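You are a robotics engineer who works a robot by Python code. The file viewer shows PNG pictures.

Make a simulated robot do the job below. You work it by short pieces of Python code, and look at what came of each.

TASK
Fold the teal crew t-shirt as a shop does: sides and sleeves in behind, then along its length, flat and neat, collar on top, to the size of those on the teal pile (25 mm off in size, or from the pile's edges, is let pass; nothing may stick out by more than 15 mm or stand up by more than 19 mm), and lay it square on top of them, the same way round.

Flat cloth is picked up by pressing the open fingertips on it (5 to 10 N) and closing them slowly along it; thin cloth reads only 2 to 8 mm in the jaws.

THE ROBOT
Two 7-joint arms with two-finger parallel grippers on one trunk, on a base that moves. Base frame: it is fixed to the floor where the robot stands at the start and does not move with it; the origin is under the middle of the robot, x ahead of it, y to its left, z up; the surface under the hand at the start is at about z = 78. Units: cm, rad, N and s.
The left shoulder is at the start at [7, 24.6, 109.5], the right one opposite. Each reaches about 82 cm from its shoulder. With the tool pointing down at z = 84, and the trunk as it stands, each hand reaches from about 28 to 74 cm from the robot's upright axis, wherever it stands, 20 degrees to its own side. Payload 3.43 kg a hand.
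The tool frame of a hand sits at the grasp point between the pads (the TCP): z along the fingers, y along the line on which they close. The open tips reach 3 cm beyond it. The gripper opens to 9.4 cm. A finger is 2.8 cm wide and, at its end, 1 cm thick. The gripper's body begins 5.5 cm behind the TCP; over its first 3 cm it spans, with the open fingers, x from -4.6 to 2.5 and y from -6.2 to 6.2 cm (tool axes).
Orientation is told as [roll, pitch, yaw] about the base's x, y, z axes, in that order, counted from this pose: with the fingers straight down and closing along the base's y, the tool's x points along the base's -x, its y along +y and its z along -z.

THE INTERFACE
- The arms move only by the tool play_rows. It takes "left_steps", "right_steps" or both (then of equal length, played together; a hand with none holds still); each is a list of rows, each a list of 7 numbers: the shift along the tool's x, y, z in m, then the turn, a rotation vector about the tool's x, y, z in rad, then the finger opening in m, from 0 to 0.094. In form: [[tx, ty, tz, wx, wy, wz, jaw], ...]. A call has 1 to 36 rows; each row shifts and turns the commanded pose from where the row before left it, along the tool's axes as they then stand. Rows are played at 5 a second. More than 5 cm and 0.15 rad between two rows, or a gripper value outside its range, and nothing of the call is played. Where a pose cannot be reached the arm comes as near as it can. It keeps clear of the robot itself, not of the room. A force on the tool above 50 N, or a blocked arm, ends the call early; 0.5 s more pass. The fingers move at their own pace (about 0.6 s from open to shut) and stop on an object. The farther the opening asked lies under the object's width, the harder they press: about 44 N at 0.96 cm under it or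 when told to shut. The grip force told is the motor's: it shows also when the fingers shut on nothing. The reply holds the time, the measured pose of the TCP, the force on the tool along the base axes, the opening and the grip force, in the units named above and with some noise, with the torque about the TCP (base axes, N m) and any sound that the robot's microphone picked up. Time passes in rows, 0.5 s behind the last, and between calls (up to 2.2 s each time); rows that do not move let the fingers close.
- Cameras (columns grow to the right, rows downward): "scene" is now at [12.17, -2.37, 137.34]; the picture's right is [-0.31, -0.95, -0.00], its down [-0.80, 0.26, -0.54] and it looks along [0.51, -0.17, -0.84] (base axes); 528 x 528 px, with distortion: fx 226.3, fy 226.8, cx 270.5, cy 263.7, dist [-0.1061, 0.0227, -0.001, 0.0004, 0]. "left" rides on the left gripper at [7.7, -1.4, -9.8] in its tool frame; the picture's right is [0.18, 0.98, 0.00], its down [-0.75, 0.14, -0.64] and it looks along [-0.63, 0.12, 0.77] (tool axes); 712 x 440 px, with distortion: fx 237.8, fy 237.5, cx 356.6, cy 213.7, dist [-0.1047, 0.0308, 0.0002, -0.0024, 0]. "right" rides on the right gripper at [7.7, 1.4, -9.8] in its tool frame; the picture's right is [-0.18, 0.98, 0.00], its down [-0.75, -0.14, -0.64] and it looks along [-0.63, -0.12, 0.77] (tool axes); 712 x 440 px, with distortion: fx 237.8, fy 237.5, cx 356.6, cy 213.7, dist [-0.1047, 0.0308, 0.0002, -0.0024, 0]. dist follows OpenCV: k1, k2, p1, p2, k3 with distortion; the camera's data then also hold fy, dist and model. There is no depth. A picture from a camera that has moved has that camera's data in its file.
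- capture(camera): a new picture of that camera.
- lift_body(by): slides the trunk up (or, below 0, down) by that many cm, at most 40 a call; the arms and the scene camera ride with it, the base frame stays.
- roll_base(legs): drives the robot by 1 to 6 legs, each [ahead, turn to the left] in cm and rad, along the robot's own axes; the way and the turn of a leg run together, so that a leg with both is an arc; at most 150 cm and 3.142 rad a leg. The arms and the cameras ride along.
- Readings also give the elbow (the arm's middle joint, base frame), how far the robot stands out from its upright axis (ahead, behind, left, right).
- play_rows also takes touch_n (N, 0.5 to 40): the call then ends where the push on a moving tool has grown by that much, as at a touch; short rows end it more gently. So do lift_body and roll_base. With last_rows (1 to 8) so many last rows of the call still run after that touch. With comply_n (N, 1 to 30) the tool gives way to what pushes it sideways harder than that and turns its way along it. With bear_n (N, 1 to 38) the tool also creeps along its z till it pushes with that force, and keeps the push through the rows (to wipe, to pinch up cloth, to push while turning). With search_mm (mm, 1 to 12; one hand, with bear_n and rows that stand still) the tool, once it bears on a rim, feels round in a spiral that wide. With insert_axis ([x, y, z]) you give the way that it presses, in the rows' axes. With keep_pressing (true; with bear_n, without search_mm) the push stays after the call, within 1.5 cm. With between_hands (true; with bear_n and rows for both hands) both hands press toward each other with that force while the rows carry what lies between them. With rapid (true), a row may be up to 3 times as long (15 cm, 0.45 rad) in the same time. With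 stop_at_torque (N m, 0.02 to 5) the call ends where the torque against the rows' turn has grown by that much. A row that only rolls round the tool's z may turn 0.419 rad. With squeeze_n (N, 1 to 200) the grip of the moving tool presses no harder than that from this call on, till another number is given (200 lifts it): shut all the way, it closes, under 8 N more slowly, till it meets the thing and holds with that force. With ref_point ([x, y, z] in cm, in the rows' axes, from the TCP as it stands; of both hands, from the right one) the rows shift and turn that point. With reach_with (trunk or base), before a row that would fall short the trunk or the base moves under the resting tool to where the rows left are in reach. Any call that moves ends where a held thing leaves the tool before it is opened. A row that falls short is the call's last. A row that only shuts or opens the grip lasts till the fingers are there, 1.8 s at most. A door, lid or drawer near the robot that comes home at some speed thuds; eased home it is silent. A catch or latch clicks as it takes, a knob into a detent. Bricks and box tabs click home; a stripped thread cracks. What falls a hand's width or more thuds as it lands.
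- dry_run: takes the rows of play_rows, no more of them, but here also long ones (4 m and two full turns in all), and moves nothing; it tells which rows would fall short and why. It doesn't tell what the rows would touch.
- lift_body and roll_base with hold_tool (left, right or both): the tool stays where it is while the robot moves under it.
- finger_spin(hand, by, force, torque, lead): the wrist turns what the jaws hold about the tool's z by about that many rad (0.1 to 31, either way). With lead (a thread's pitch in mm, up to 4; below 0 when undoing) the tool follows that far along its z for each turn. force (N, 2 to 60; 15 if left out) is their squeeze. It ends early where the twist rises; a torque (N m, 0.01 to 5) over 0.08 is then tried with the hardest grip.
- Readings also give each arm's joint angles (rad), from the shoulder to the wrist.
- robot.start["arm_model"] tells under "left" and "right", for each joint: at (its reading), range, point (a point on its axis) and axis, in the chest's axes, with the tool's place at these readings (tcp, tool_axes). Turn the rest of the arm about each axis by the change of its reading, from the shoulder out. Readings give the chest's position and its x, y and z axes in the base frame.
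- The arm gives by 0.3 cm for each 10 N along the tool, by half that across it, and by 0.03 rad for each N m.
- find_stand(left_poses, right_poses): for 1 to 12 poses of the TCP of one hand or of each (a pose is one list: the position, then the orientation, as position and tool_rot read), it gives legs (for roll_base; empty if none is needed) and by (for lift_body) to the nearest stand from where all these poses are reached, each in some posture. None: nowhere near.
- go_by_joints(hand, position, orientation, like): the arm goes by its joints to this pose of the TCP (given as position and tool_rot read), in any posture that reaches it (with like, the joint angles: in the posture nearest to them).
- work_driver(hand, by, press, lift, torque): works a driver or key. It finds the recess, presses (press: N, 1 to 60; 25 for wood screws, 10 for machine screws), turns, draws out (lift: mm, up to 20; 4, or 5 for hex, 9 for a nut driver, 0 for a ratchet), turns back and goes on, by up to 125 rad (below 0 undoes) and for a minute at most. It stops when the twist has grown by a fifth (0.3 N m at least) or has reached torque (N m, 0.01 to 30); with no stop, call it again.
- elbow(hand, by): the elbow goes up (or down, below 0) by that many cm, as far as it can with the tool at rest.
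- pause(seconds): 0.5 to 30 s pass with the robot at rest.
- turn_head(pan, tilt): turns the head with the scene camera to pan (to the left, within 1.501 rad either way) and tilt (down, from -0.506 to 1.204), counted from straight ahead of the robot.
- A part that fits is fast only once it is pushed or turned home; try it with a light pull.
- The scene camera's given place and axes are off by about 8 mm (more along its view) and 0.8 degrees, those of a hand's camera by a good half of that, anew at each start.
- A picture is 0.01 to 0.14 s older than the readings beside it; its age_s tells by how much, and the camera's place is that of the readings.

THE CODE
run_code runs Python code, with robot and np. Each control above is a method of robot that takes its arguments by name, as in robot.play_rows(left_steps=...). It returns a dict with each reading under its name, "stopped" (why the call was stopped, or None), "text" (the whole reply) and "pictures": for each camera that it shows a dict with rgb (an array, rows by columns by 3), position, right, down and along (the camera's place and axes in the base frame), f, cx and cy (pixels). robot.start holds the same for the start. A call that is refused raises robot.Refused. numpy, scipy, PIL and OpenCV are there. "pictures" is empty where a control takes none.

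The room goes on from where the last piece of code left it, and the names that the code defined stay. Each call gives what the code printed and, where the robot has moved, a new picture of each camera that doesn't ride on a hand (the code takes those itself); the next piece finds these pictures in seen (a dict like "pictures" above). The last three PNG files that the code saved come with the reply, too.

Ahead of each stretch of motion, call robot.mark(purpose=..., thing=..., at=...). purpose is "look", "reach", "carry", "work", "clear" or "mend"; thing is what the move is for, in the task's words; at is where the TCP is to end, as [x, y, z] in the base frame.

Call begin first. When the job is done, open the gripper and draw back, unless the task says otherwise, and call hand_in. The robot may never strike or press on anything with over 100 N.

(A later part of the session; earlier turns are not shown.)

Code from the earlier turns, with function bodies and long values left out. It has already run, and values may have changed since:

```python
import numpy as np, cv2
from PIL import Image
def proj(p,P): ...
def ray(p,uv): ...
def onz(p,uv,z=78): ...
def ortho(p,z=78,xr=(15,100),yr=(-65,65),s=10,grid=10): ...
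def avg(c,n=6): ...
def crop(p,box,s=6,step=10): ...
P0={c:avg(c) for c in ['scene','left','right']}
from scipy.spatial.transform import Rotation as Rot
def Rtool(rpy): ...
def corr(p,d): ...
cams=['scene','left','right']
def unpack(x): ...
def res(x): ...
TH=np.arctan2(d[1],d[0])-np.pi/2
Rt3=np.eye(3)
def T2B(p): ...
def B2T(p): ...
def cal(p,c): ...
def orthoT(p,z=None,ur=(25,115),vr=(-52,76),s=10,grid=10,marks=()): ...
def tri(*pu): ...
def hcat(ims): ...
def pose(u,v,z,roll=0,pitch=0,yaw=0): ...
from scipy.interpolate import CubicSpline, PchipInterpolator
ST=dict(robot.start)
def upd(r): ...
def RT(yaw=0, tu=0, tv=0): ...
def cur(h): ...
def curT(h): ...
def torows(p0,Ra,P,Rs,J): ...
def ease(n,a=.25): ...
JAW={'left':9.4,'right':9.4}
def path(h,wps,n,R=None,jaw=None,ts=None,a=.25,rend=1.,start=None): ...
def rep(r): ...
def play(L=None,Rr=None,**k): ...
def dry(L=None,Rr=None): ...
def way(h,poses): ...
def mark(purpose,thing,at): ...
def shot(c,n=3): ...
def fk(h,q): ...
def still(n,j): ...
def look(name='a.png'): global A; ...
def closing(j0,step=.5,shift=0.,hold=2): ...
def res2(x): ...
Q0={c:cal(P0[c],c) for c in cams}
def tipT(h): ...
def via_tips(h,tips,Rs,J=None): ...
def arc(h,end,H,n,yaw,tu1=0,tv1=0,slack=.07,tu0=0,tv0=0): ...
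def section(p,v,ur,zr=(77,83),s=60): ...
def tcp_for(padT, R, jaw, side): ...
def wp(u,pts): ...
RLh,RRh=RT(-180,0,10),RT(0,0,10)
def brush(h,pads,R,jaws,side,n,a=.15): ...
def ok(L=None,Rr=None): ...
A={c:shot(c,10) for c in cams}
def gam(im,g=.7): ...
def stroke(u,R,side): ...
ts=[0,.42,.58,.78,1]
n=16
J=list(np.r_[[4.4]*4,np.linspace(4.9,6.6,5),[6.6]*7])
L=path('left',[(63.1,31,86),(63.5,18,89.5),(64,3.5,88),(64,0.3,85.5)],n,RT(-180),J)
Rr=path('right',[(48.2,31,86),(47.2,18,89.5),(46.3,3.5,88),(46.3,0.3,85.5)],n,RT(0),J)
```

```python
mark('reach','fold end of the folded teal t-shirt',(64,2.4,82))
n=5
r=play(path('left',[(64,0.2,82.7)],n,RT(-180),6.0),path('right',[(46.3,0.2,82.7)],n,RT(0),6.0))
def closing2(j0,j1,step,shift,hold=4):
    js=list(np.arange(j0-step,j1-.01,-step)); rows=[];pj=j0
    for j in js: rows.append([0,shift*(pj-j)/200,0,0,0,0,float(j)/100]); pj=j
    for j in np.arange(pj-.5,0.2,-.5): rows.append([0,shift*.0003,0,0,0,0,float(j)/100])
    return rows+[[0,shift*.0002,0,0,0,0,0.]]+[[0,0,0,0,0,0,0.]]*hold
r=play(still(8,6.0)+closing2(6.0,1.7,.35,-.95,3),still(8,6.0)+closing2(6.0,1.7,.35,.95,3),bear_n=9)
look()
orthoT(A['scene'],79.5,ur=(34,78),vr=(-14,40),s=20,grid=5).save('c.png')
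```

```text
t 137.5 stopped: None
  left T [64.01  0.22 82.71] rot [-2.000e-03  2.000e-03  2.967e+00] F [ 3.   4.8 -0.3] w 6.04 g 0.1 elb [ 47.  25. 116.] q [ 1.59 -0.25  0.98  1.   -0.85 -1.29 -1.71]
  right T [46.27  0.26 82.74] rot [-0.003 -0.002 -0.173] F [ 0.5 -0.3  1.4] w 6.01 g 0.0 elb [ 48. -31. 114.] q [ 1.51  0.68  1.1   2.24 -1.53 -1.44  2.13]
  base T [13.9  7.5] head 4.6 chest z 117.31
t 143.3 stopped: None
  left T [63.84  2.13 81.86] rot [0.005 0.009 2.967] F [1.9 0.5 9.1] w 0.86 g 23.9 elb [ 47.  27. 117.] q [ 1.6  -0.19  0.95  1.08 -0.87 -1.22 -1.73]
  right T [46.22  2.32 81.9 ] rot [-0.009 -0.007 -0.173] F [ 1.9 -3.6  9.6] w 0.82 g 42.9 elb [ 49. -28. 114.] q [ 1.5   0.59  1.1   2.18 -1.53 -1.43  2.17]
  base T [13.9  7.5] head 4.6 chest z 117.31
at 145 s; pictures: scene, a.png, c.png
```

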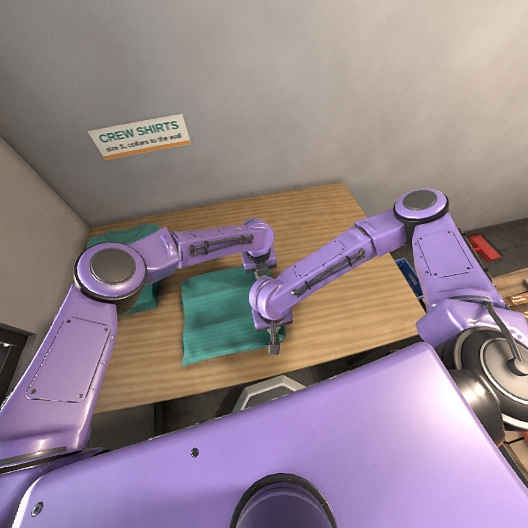

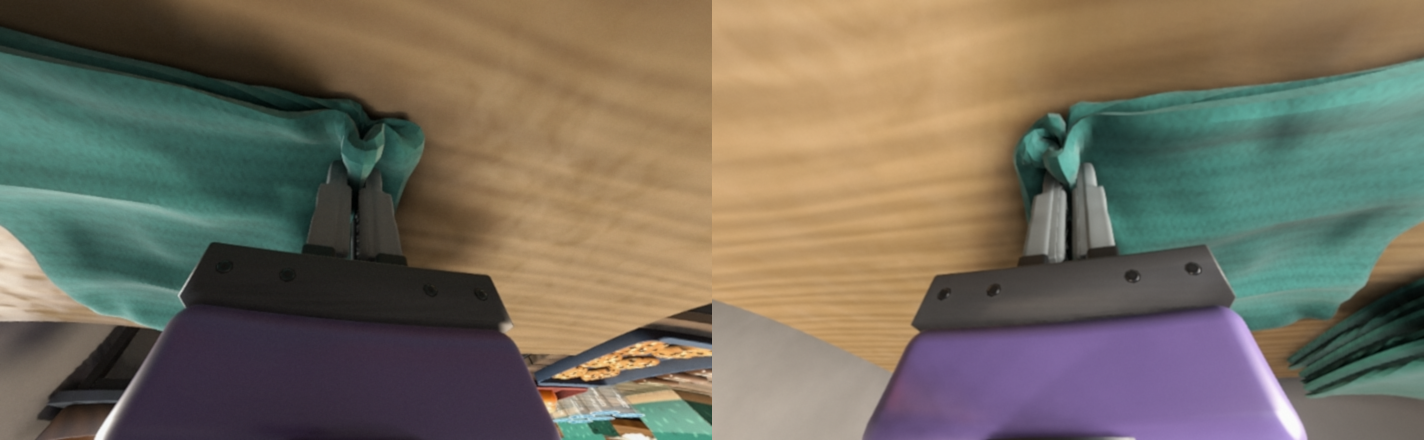

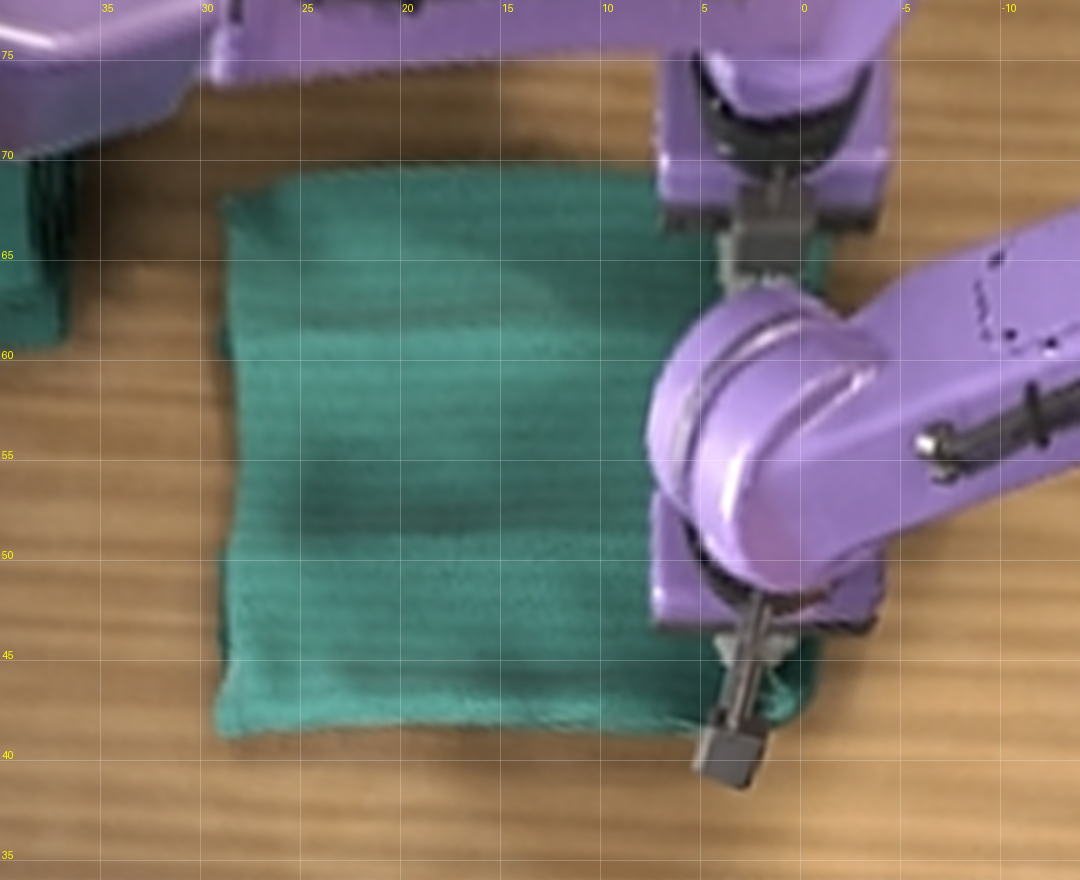

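```python
A={c:shot(c,10) for c in cams}
gam(crop(A['left'],(270,70,440,220),7),.6).save('a.png'); gam(crop(A['right'],(280,70,450,220),7),.6).save('b.png')
```

```text
at 148 s; pictures: a.png, b.png
```

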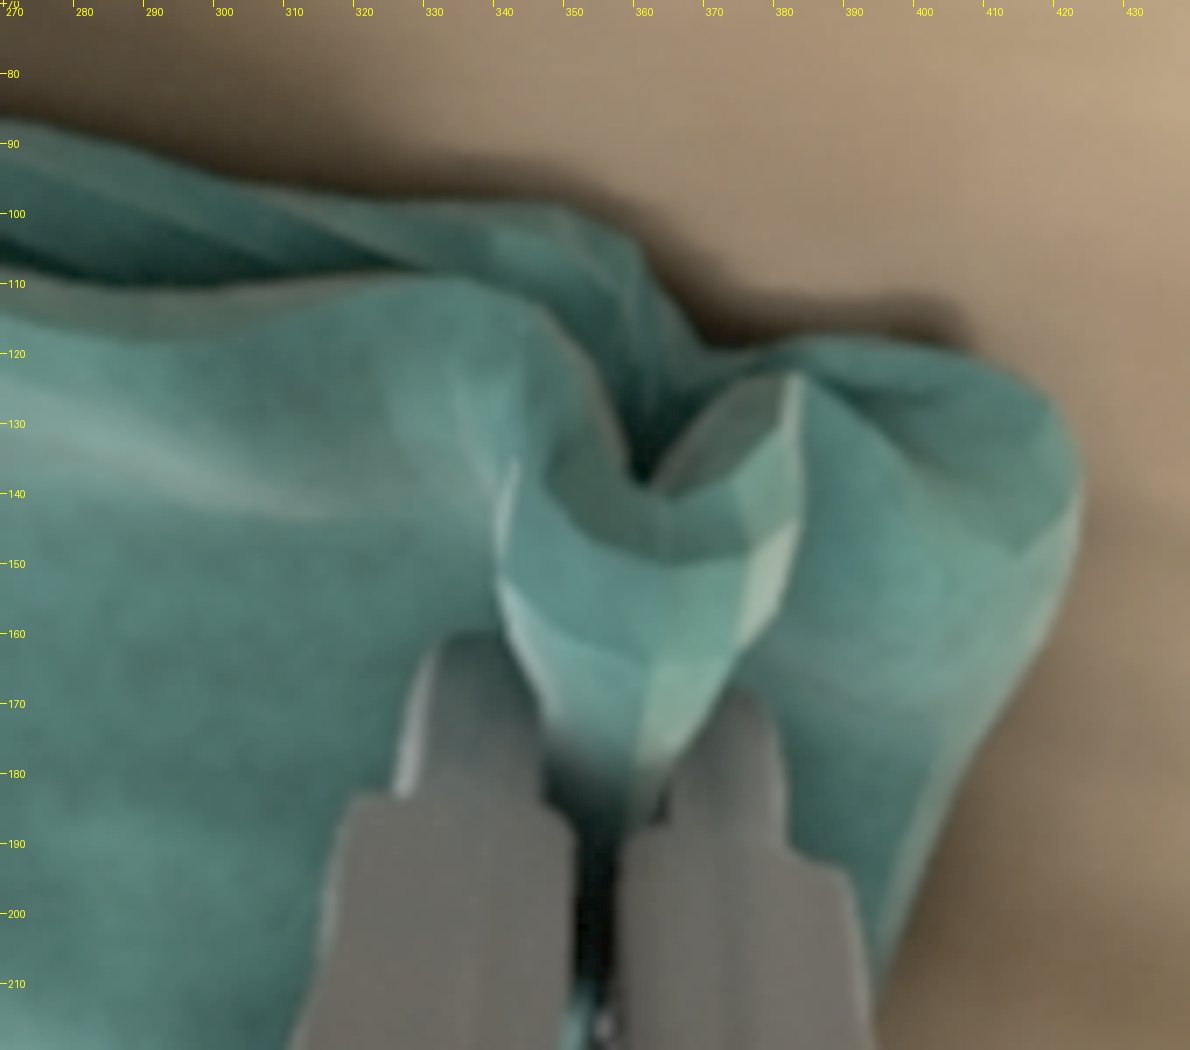

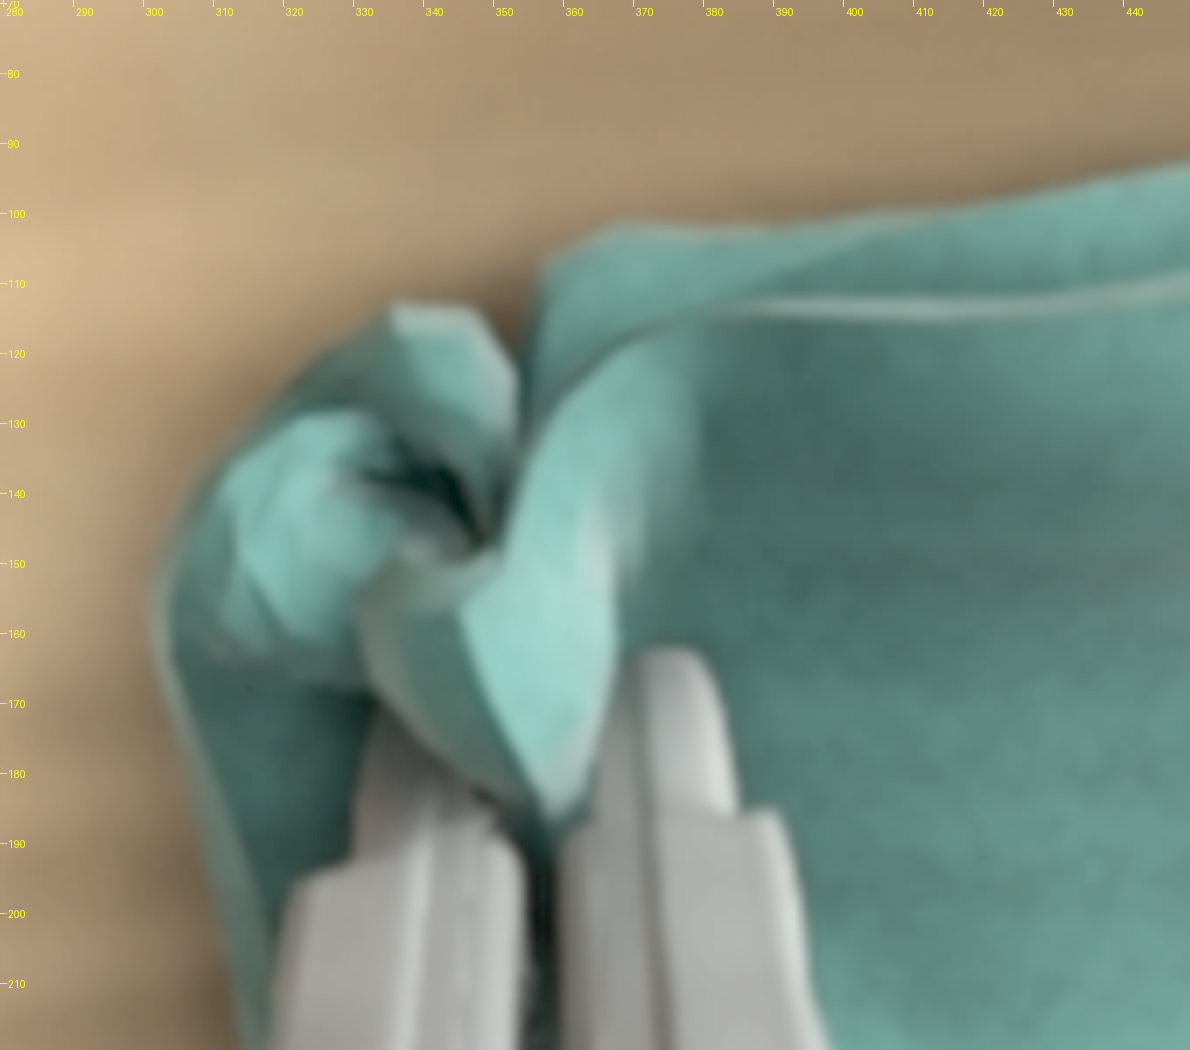

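```python
mark('carry','folded teal t-shirt',(64,8,92))
n=10
L=path('left',[(64.0,3.2,85),(64.1,8,92)],n,RT(-180)); Rr=path('right',[(46.2,3.3,85),(46.1,8,92)],n,RT(0))
if ok(L,Rr): r=play(L,Rr)
look()
gam(hcat([crop(A['left'],(180,40,460,240),3),crop(A['right'],(260,40,540,240),3)]),.7).save('b.png')
gam(crop(A['scene'],(160,230,320,375),7)).save('c.png')
```

```text
every row is in reach
t 150.0 stopped: None
  left T [64.26  8.2  91.59] rot [-0.003 -0.009  2.971] F [ 2.2  4.4 -2.3] w 0.86 g 23.3 elb [ 47.  34. 124.] q [ 1.86  0.04  1.01  1.37 -0.76 -1.33 -1.7 ]
  right T [46.27  8.05 91.66] rot [ 0.007  0.007 -0.173] F [ 1.  -0.3 -1.2] w 0.82 g 41.9 elb [ 51. -24. 120.] q [ 1.69  0.44  1.27  2.17 -1.17 -1.55  2.26]
  base T [13.9  7.5] head 4.6 chest z 117.25
at 150 s; pictures: scene, a.png, b.png, c.png
```

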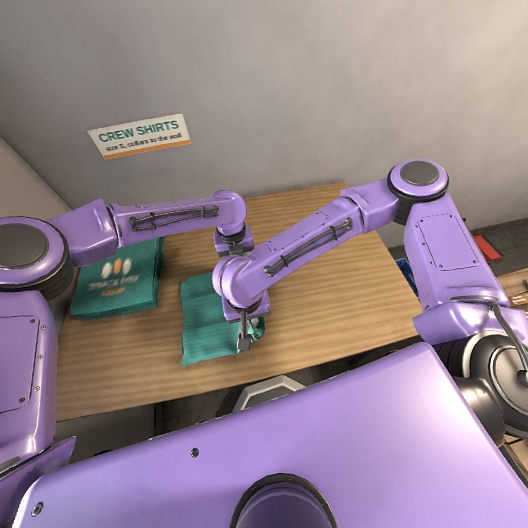

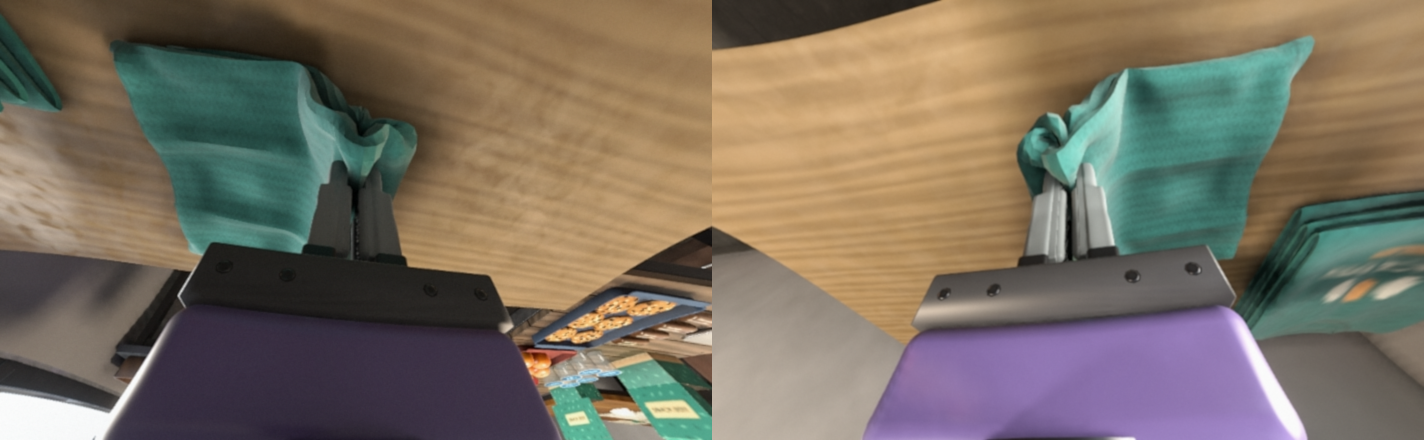

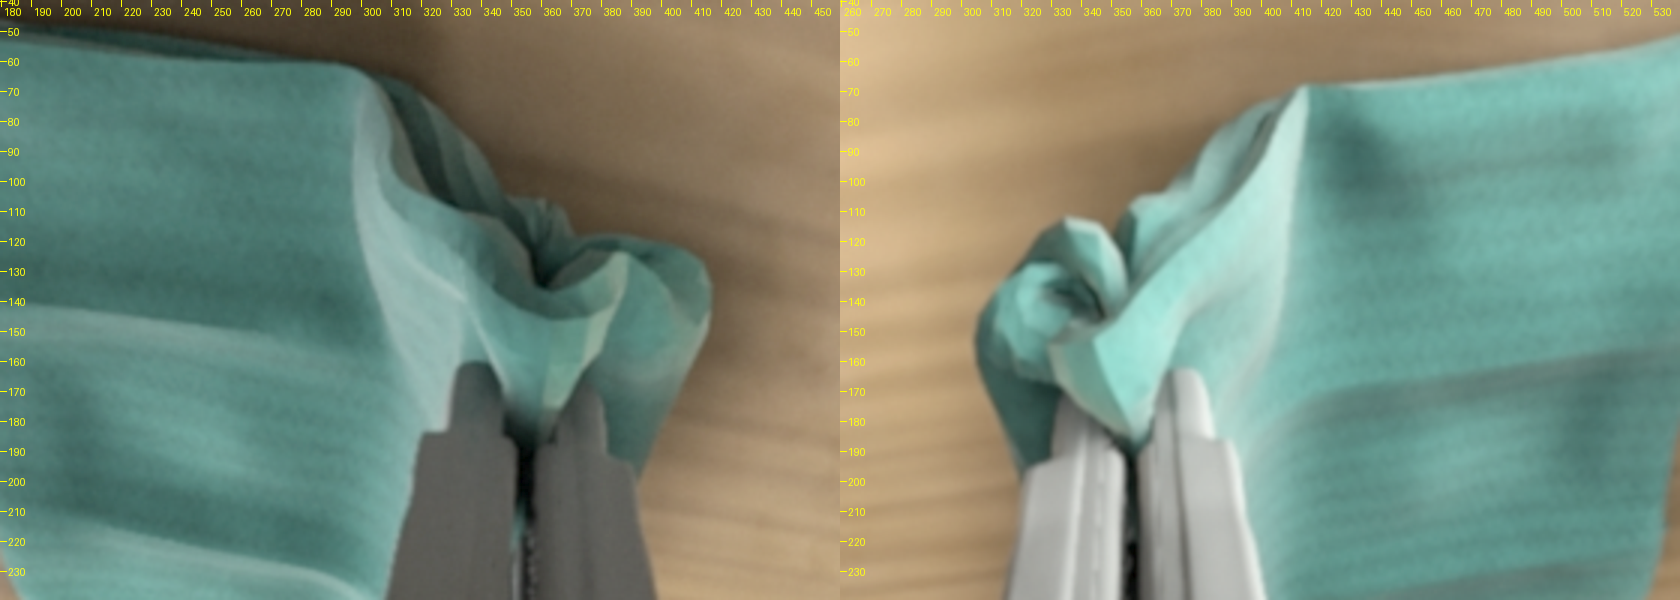

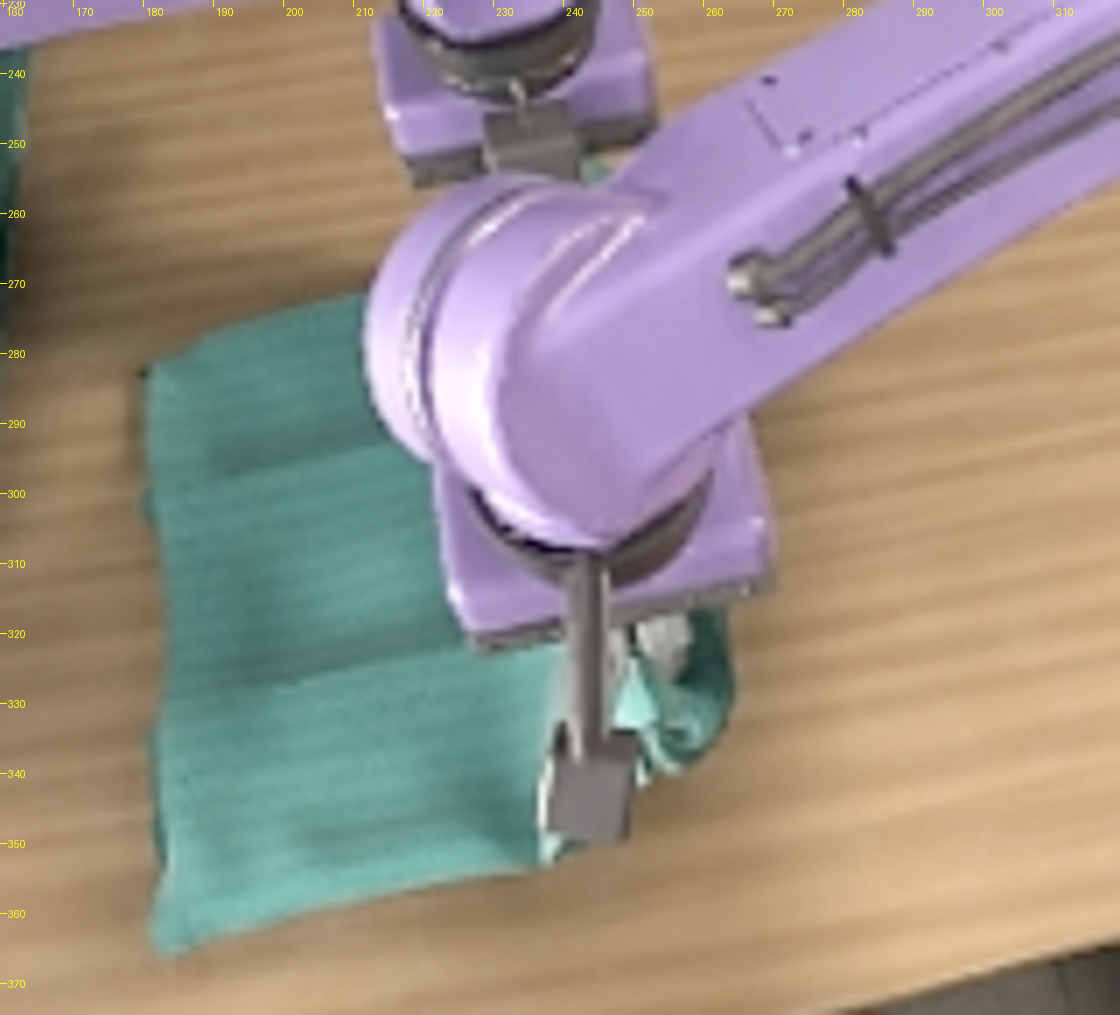

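```python
print(tri((Q0['scene'],(28,264)),(Q0['left'],(583.5,265.5))))
print(tri((Q0['scene'],(84,172)),(Q0['right'],(650,303))), 'corner wall approx')
for uv in [(84,172),(60,135),(20,85)]:
    d=B2T(ray(Q0['scene'],uv)[0]); o=B2T(Q0['scene']['position']); print(np.degrees(np.arctan2(d[1],d[0])).round(1),(o+d*(111.5-o[0])/d[0]).round(1))
HW=9.0
def pair(mid,rot,tilt):
    # tips' midpoint, turn about z (deg, 0 = as picked up), forward lean (deg) -> TCPs and orientations
    Rz=Rot.from_euler('z',rot,degrees=True).as_matrix(); out=[]
    for sgn,yaw in((1,-180),(-1,0)):
        R=Rt3@Rz@Rt3.T@RT(yaw,0,-tilt)
        tip=np.array(mid,float)+Rz@np.array([sgn*HW,0,0])
        out.append((T2B(tip)-3*R[:,2],R))
    return out
def carry(keys,n,start,ts=None,a=.2):
    K=np.array([start]+keys,float)
    if ts is None:
        d=np.r_[0,np.cumsum(np.linalg.norm(np.diff(K,axis=0)*[1,1,1,.3,.3],axis=1))]; ts=d/d[-1]
    Z=PchipInterpolator(ts,K)(np.clip(ease(n,a),0,1)); PP=[pair(z[:3],z[3],z[4]) for z in Z]; out=[]
    for i,h in enumerate(('left','right')):
        p0,Ra=cur(h); out.append(torows(p0,Ra,[q[i][0] for q in PP],[q[i][1] for q in PP],[JAW[h]]*n))
        x=np.array(out[-1]); assert np.linalg.norm(x[:,:3],axis=1).max()<.05 and np.linalg.norm(x[:,3:6],axis=1).max()<.15
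    return out
def state():
    a,b=tipT('left'),tipT('right'); m=(a+b)/2; rot=np.degrees(np.arctan2(a[1]-b[1],a[0]-b[0]))
    tilt=np.degrees(np.arccos(-cur('left')[1][2,2])); return [*m,rot,tilt]
s=state(); print(np.round(s,1),np.linalg.norm(tipT('left')-tipT('right')))
L,Rr=carry([(55.2,15,98,0,0),(55.2,21,107.5,0,3),(58,23,113,18,14),(66,24,114,48,34),(73,23.4,114,70,50)],36,s)
ok(L,Rr)
```

```text
(array([56.11, 69.54, 86.1 ]), [np.float64(0.4), np.float64(0.6)])
(array([103.33,  68.22,  85.17]), [np.float64(0.3), np.float64(0.4)]) corner wall approx
36.9 [111.5  74.3  80.6]
36.3 [111.5  72.8  97.8]
36.4 [111.5  73.1 114.3]
[55.2  8.1 88.6  0.4  0.5] 17.97762604613533
every row is in reach
at 150 s; pictures: scene
```

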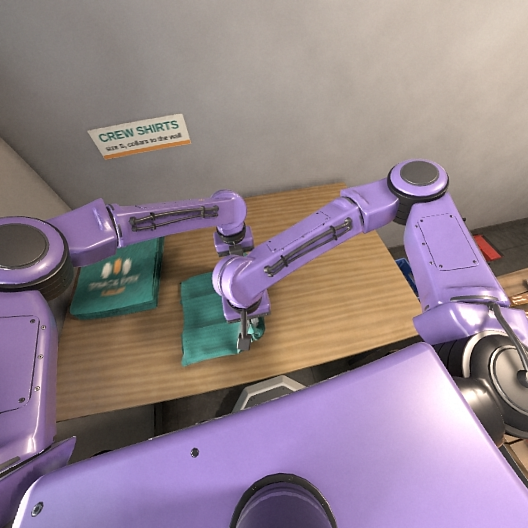

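```python
mark('carry','folded teal t-shirt',(74,31,116))
r=play(L,Rr)
look()
Image.fromarray(A['scene']['rgb']).resize((1000,1000),Image.LANCZOS).save('b.png')
gam(hcat([crop(P0['left'],(540,180,712,400),4,20),crop(P0['scene'],(0,200,80,340),6)]),.5).save('c.png')
```

```text
t 157.9 stopped: None
  left T [ 73.9   32.56 115.99] rot [ 0.873  0.007 -2.096] F [ 4.1  4.4 -3.2] w 0.82 g 21.9 elb [ 32.  55. 131.] q [ 2.45  0.88  0.81  1.83 -1.26 -0.71 -0.91]
  right T [ 67.65  15.89 116.02] rot [-0.876  0.002  1.051] F [ 1.1 -3.2 -1. ] w 0.74 g 40.5 elb [ 50. -12. 126.] q [ 1.87  0.04  1.58  1.5  -1.26 -2.35  1.05]
  base T [13.9  7.5] head 4.6 chest z 117.22
at 158 s; pictures: scene, a.png, b.png, c.png
```

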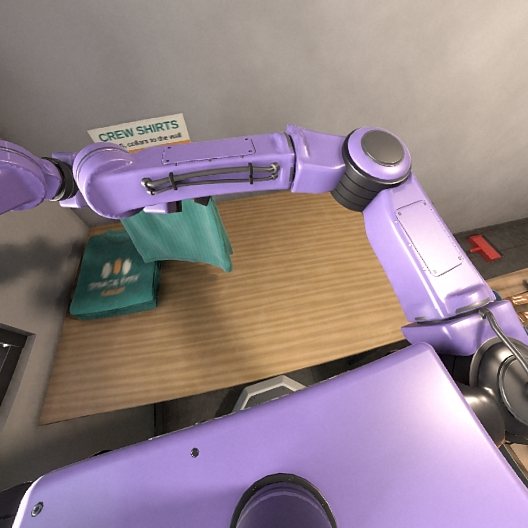

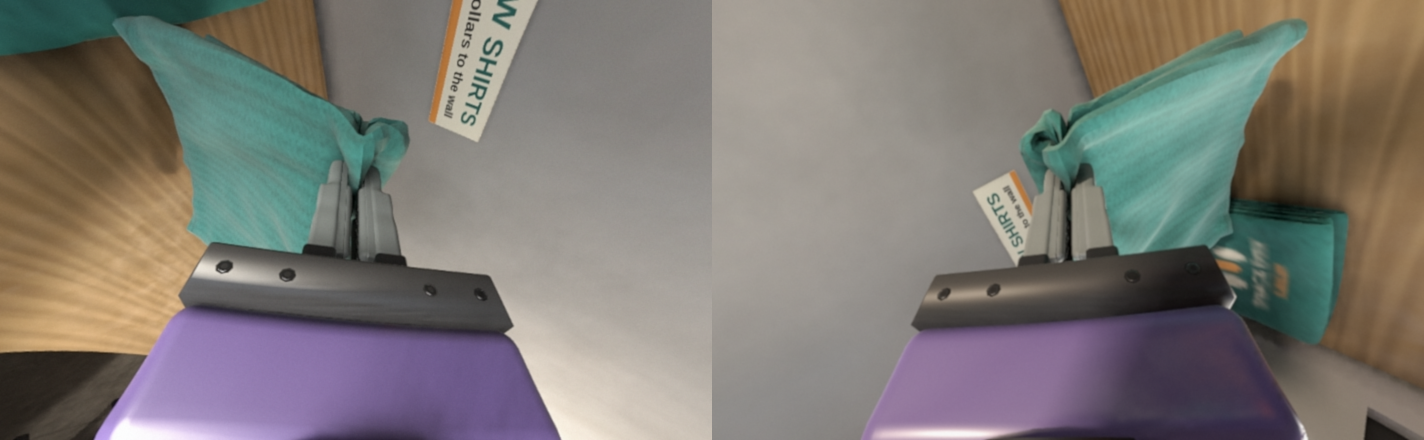

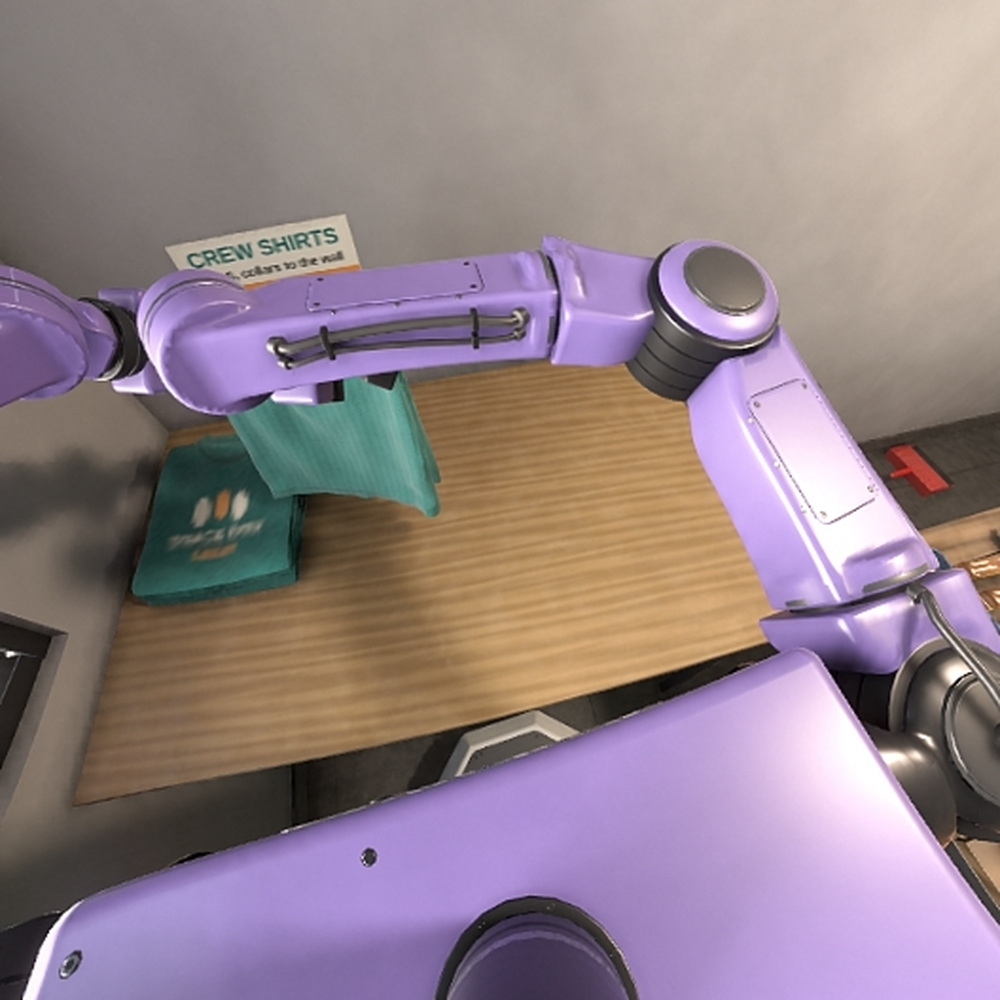

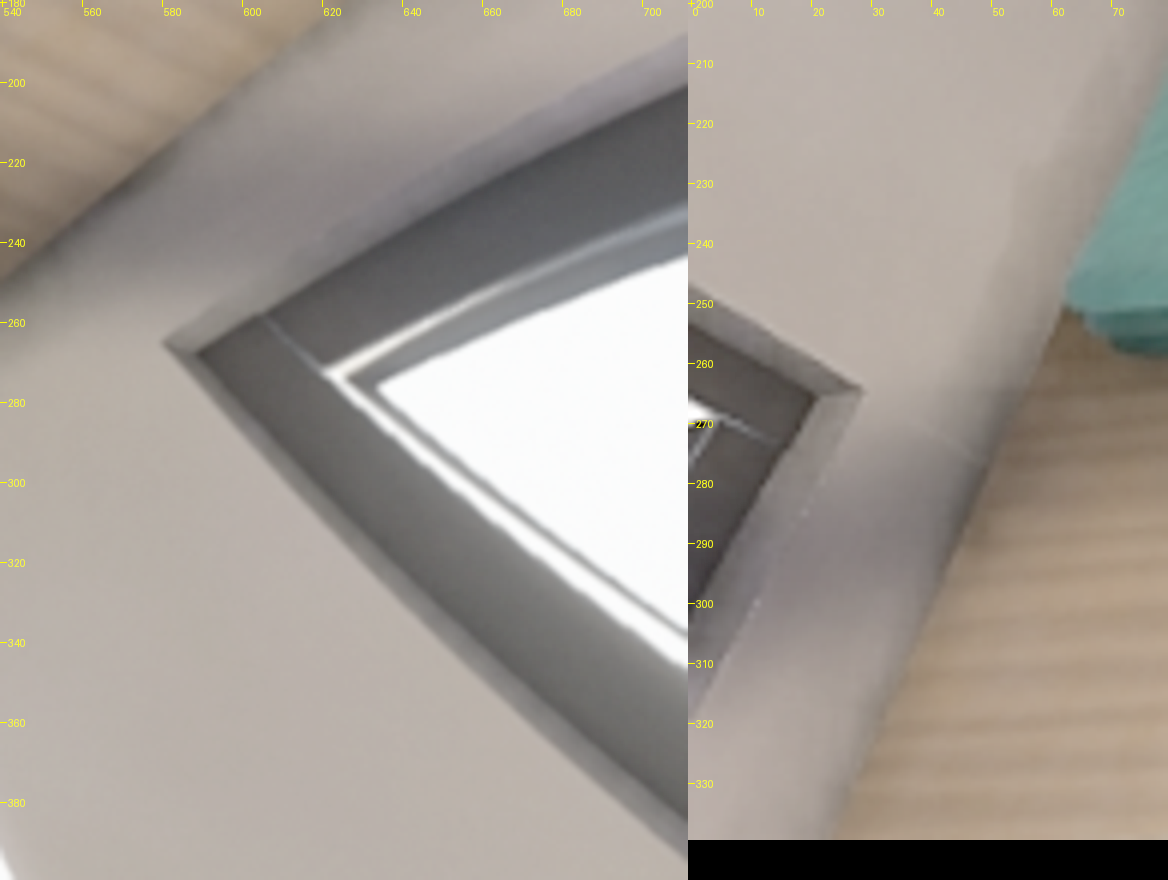

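```python
A={c:shot(c,4) for c in cams}
print(tri((Q0['scene'],(28.5,264.5)),(Q0['left'],(580,265)),(A['scene'],(35,334))))
# hem corners: right one from scene + right cam, left one from scene + left cam
print('hem R',tri((A['scene'],(229.5,272.5)),(A['right'],(591,21))))
print('hem L',tri((A['scene'],(143.5,262)),(A['left'],(116,20))))
print('tips',tipT('left').round(1),tipT('right').round(1))
gam(hcat([crop(A['left'],(100,0,420,270),3,20),crop(A['right'],(290,0,610,270),3,20)]),.8).save('a.png')
gam(crop(A['scene'],(110,185,250,290),8)).save('b.png')
```

```text
(array([57.09, 71.24, 84.78]), [np.float64(0.2), np.float64(0.4), np.float64(0.2)])
hem R (array([64.47, 11.49, 84.86]), [np.float64(0.7), np.float64(2.4)])
hem L (array([73.64, 38.1 , 86.85]), [np.float64(0.3), np.float64(1.8)])
tips [ 76.1  31.8 114.1] [ 69.8  15.1 114.1]
at 158 s; pictures: a.png, b.png
```

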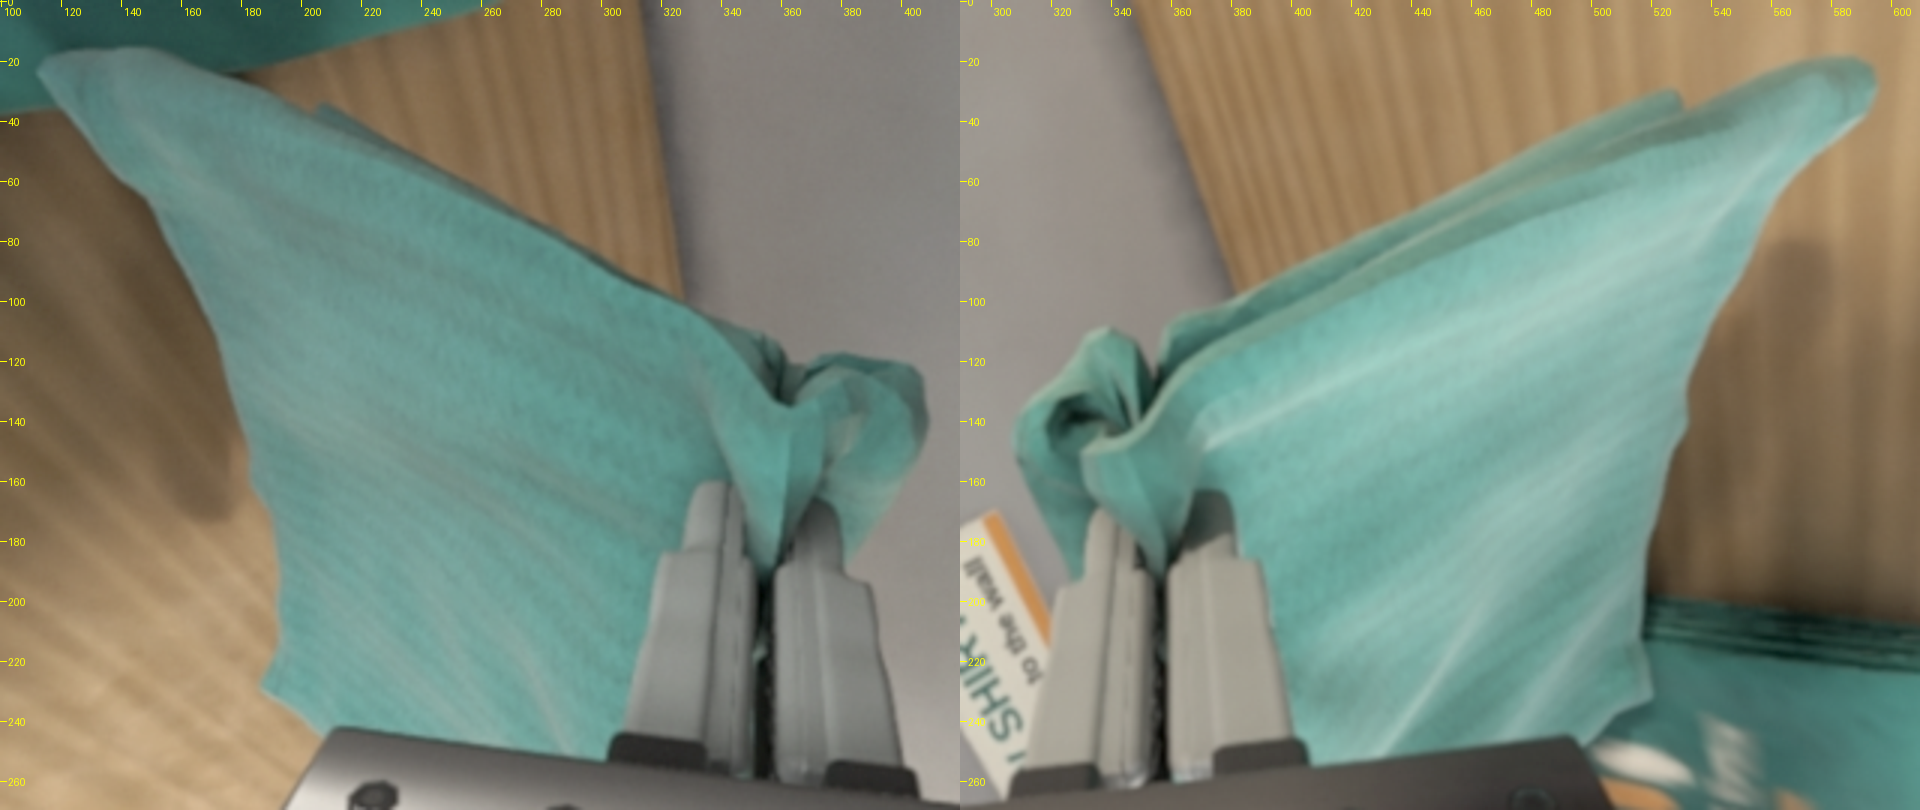

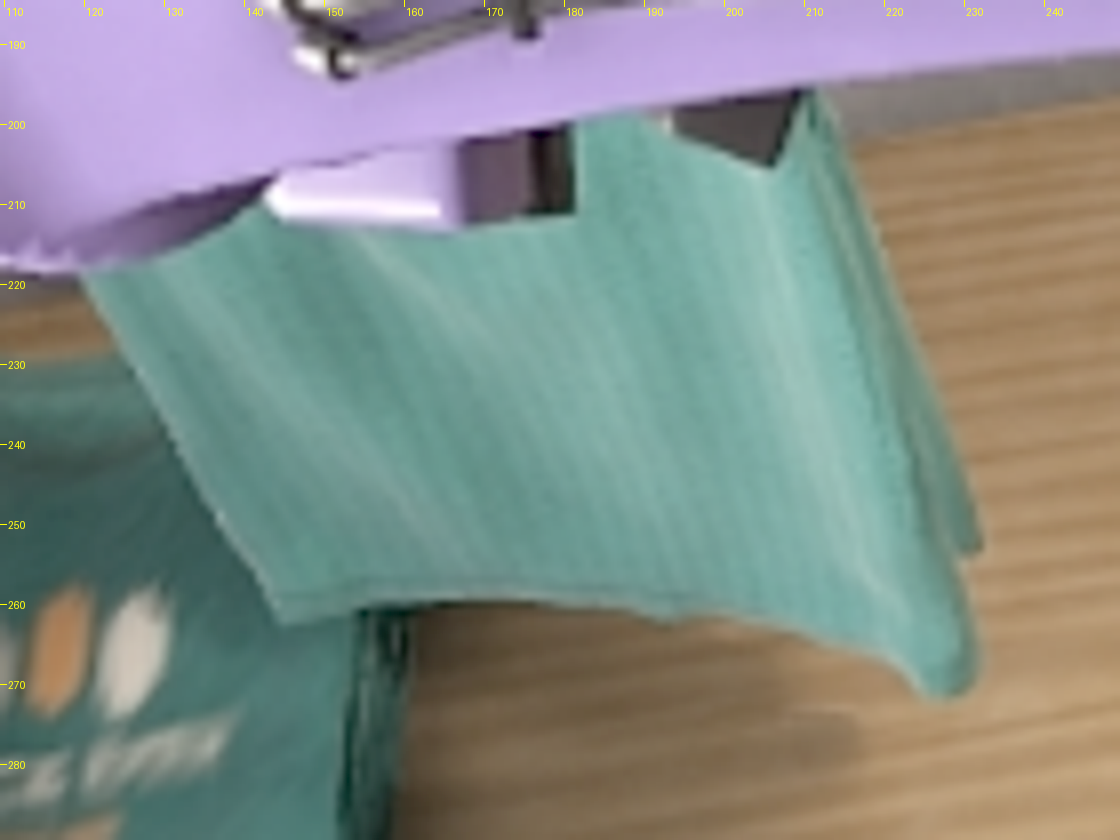

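```python
mark('carry','folded teal t-shirt',(77,58.6,116))
print(ST['stands out'])
r=upd(robot.elbow(hand='left',by=9)); rep(r); print(ST['stands out'])
b=ST['robot x, y, heading']; bT=B2T([b[0],b[1],0]); hd=b[2]-TH
e=B2T(ST['left_elbow'])-bT; eR=Rot.from_euler('z',-hd).apply(e); print('elbow robot frame',eR.round(1),'after',(Rot.from_euler('z',25,degrees=True).apply(eR)+[29,13.8,0]).round(1))
```

```text
[65.0, 27.0, 54.0, 31.0]
t 160.0 stopped: None
  left T [ 73.97  32.56 116.03] rot [ 0.871  0.005 -2.091] F [ 4.   3.7 -3.4] w 0.82 g 21.7 elb [ 30.  47. 140.] q [ 2.74  0.52  0.34  1.82 -0.67 -0.32 -1.39]
  right T [ 67.67  15.84 116.03] rot [-0.878  0.     1.049] F [ 2.  -3.1 -1.7] w 0.74 g 40.6 elb [ 50. -13. 126.] q [ 1.87  0.04  1.58  1.51 -1.26 -2.35  1.06]
  base T [13.9  7.5] head 4.6 chest z 117.3
[65.0, 27.0, 46.0, 31.0]
elbow robot frame [ 19.5  38.3 139.8] after [ 30.5  56.7 139.8]
at 160 s; pictures: scene
```

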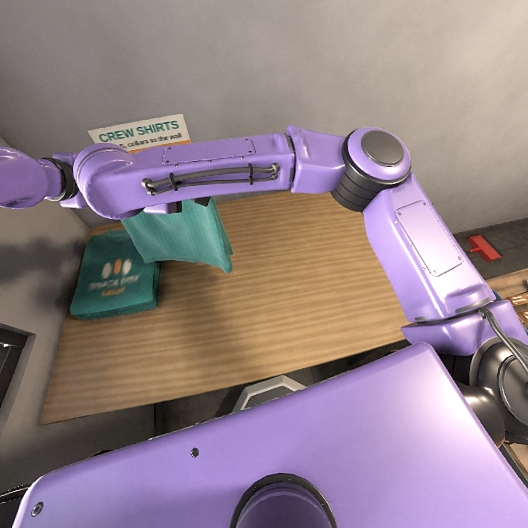

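```python
r=upd(robot.roll_base(legs=[[4,0.36],[12.4,0]])); rep(r); print(ST['stands out'],np.round(state(),1))
look()
A={c:shot(c,3) for c in cams}
hcat([orthoT(A[c],83.4,(55,102),(30,72),11,5) for c in cams]).save('b.png')
```

```text
t 163.5 stopped: None
  left T [ 76.24  58.17 116.12] rot [ 0.873  0.005 -1.733] F [ 1.5  5.4 -2.9] w 0.82 g 21.9 elb [ 30.  57. 140.] q [ 2.74  0.52  0.34  1.83 -0.68 -0.32 -1.39]
  right T [ 76.25  40.32 116.07] rot [-0.878  0.005  1.405] F [ 3.3 -2.9 -1.3] w 0.74 g 40.8 elb [ 70.   8. 126.] q [ 1.87  0.04  1.58  1.5  -1.25 -2.35  1.05]
  base T [28.9 14.2] head 25.3 chest z 117.31
[65.0, 27.0, 46.0, 31.0] [ 78.5  49.3 114.2  90.1  50. ]
at 166 s; pictures: scene, a.png, b.png
```

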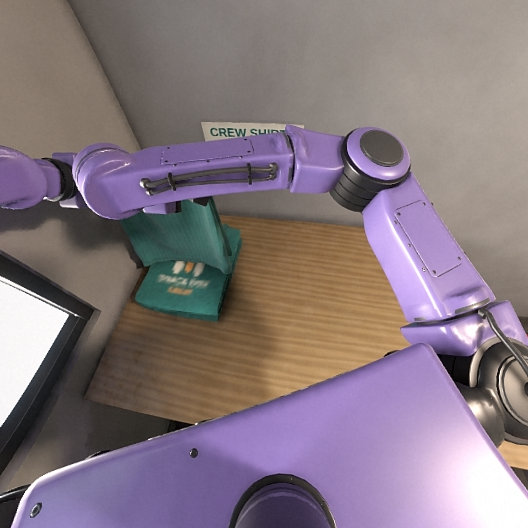

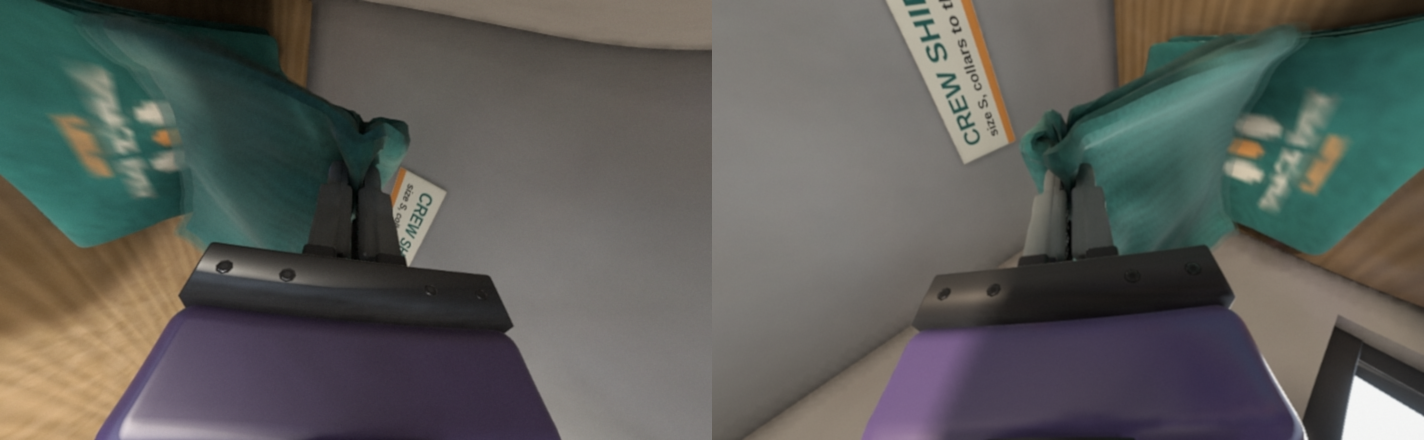

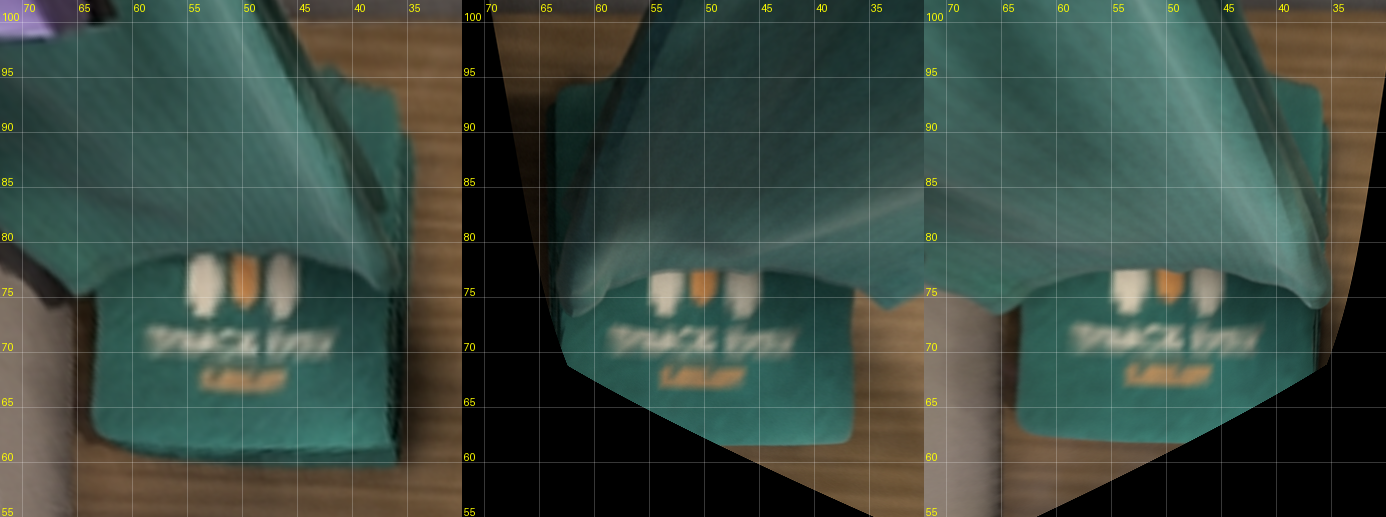

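```python
s=state()
L,Rr=carry([(89,49.8,114.3,90,53),(98,49.9,113.6,90,57),(100,49.9,111.5,90,58),(99.6,49.9,109.6,90,58)],26,s,a=.3)
good=ok(L,Rr)
if good:
    mark('carry','folded teal t-shirt',(97,58.9,111.2))
    r=play(L,Rr); print(ST['stands out'],np.round(state(),1))
    look()
    gam(crop(A['scene'],(110,150,290,330),5)).save('b.png')
```

```text
every row is in reach
t 171.6 stopped: None
  left T [ 97.15  58.89 111.08] rot [ 1.011  0.004 -1.744] F [ 2.5  5.8 -3.8] w 0.82 g 21.8 elb [ 48.  54. 126.] q [ 1.94  0.21  0.78  0.8  -0.54 -0.43 -1.66]
  right T [ 97.16  40.96 111.13] rot [-1.011  0.     1.401] F [ 3.1 -1.5 -1.8] w 0.74 g 39.5 elb [ 71.   9. 120.] q [ 1.67  0.02  1.52  0.93 -1.95 -1.67  0.36]
  base T [28.9 14.2] head 25.3 chest z 117.4
[84.0, 27.0, 36.0, 31.0] [ 99.7  49.9 109.5  90.   57.9]
at 172 s; pictures: scene, a.png, b.png
```

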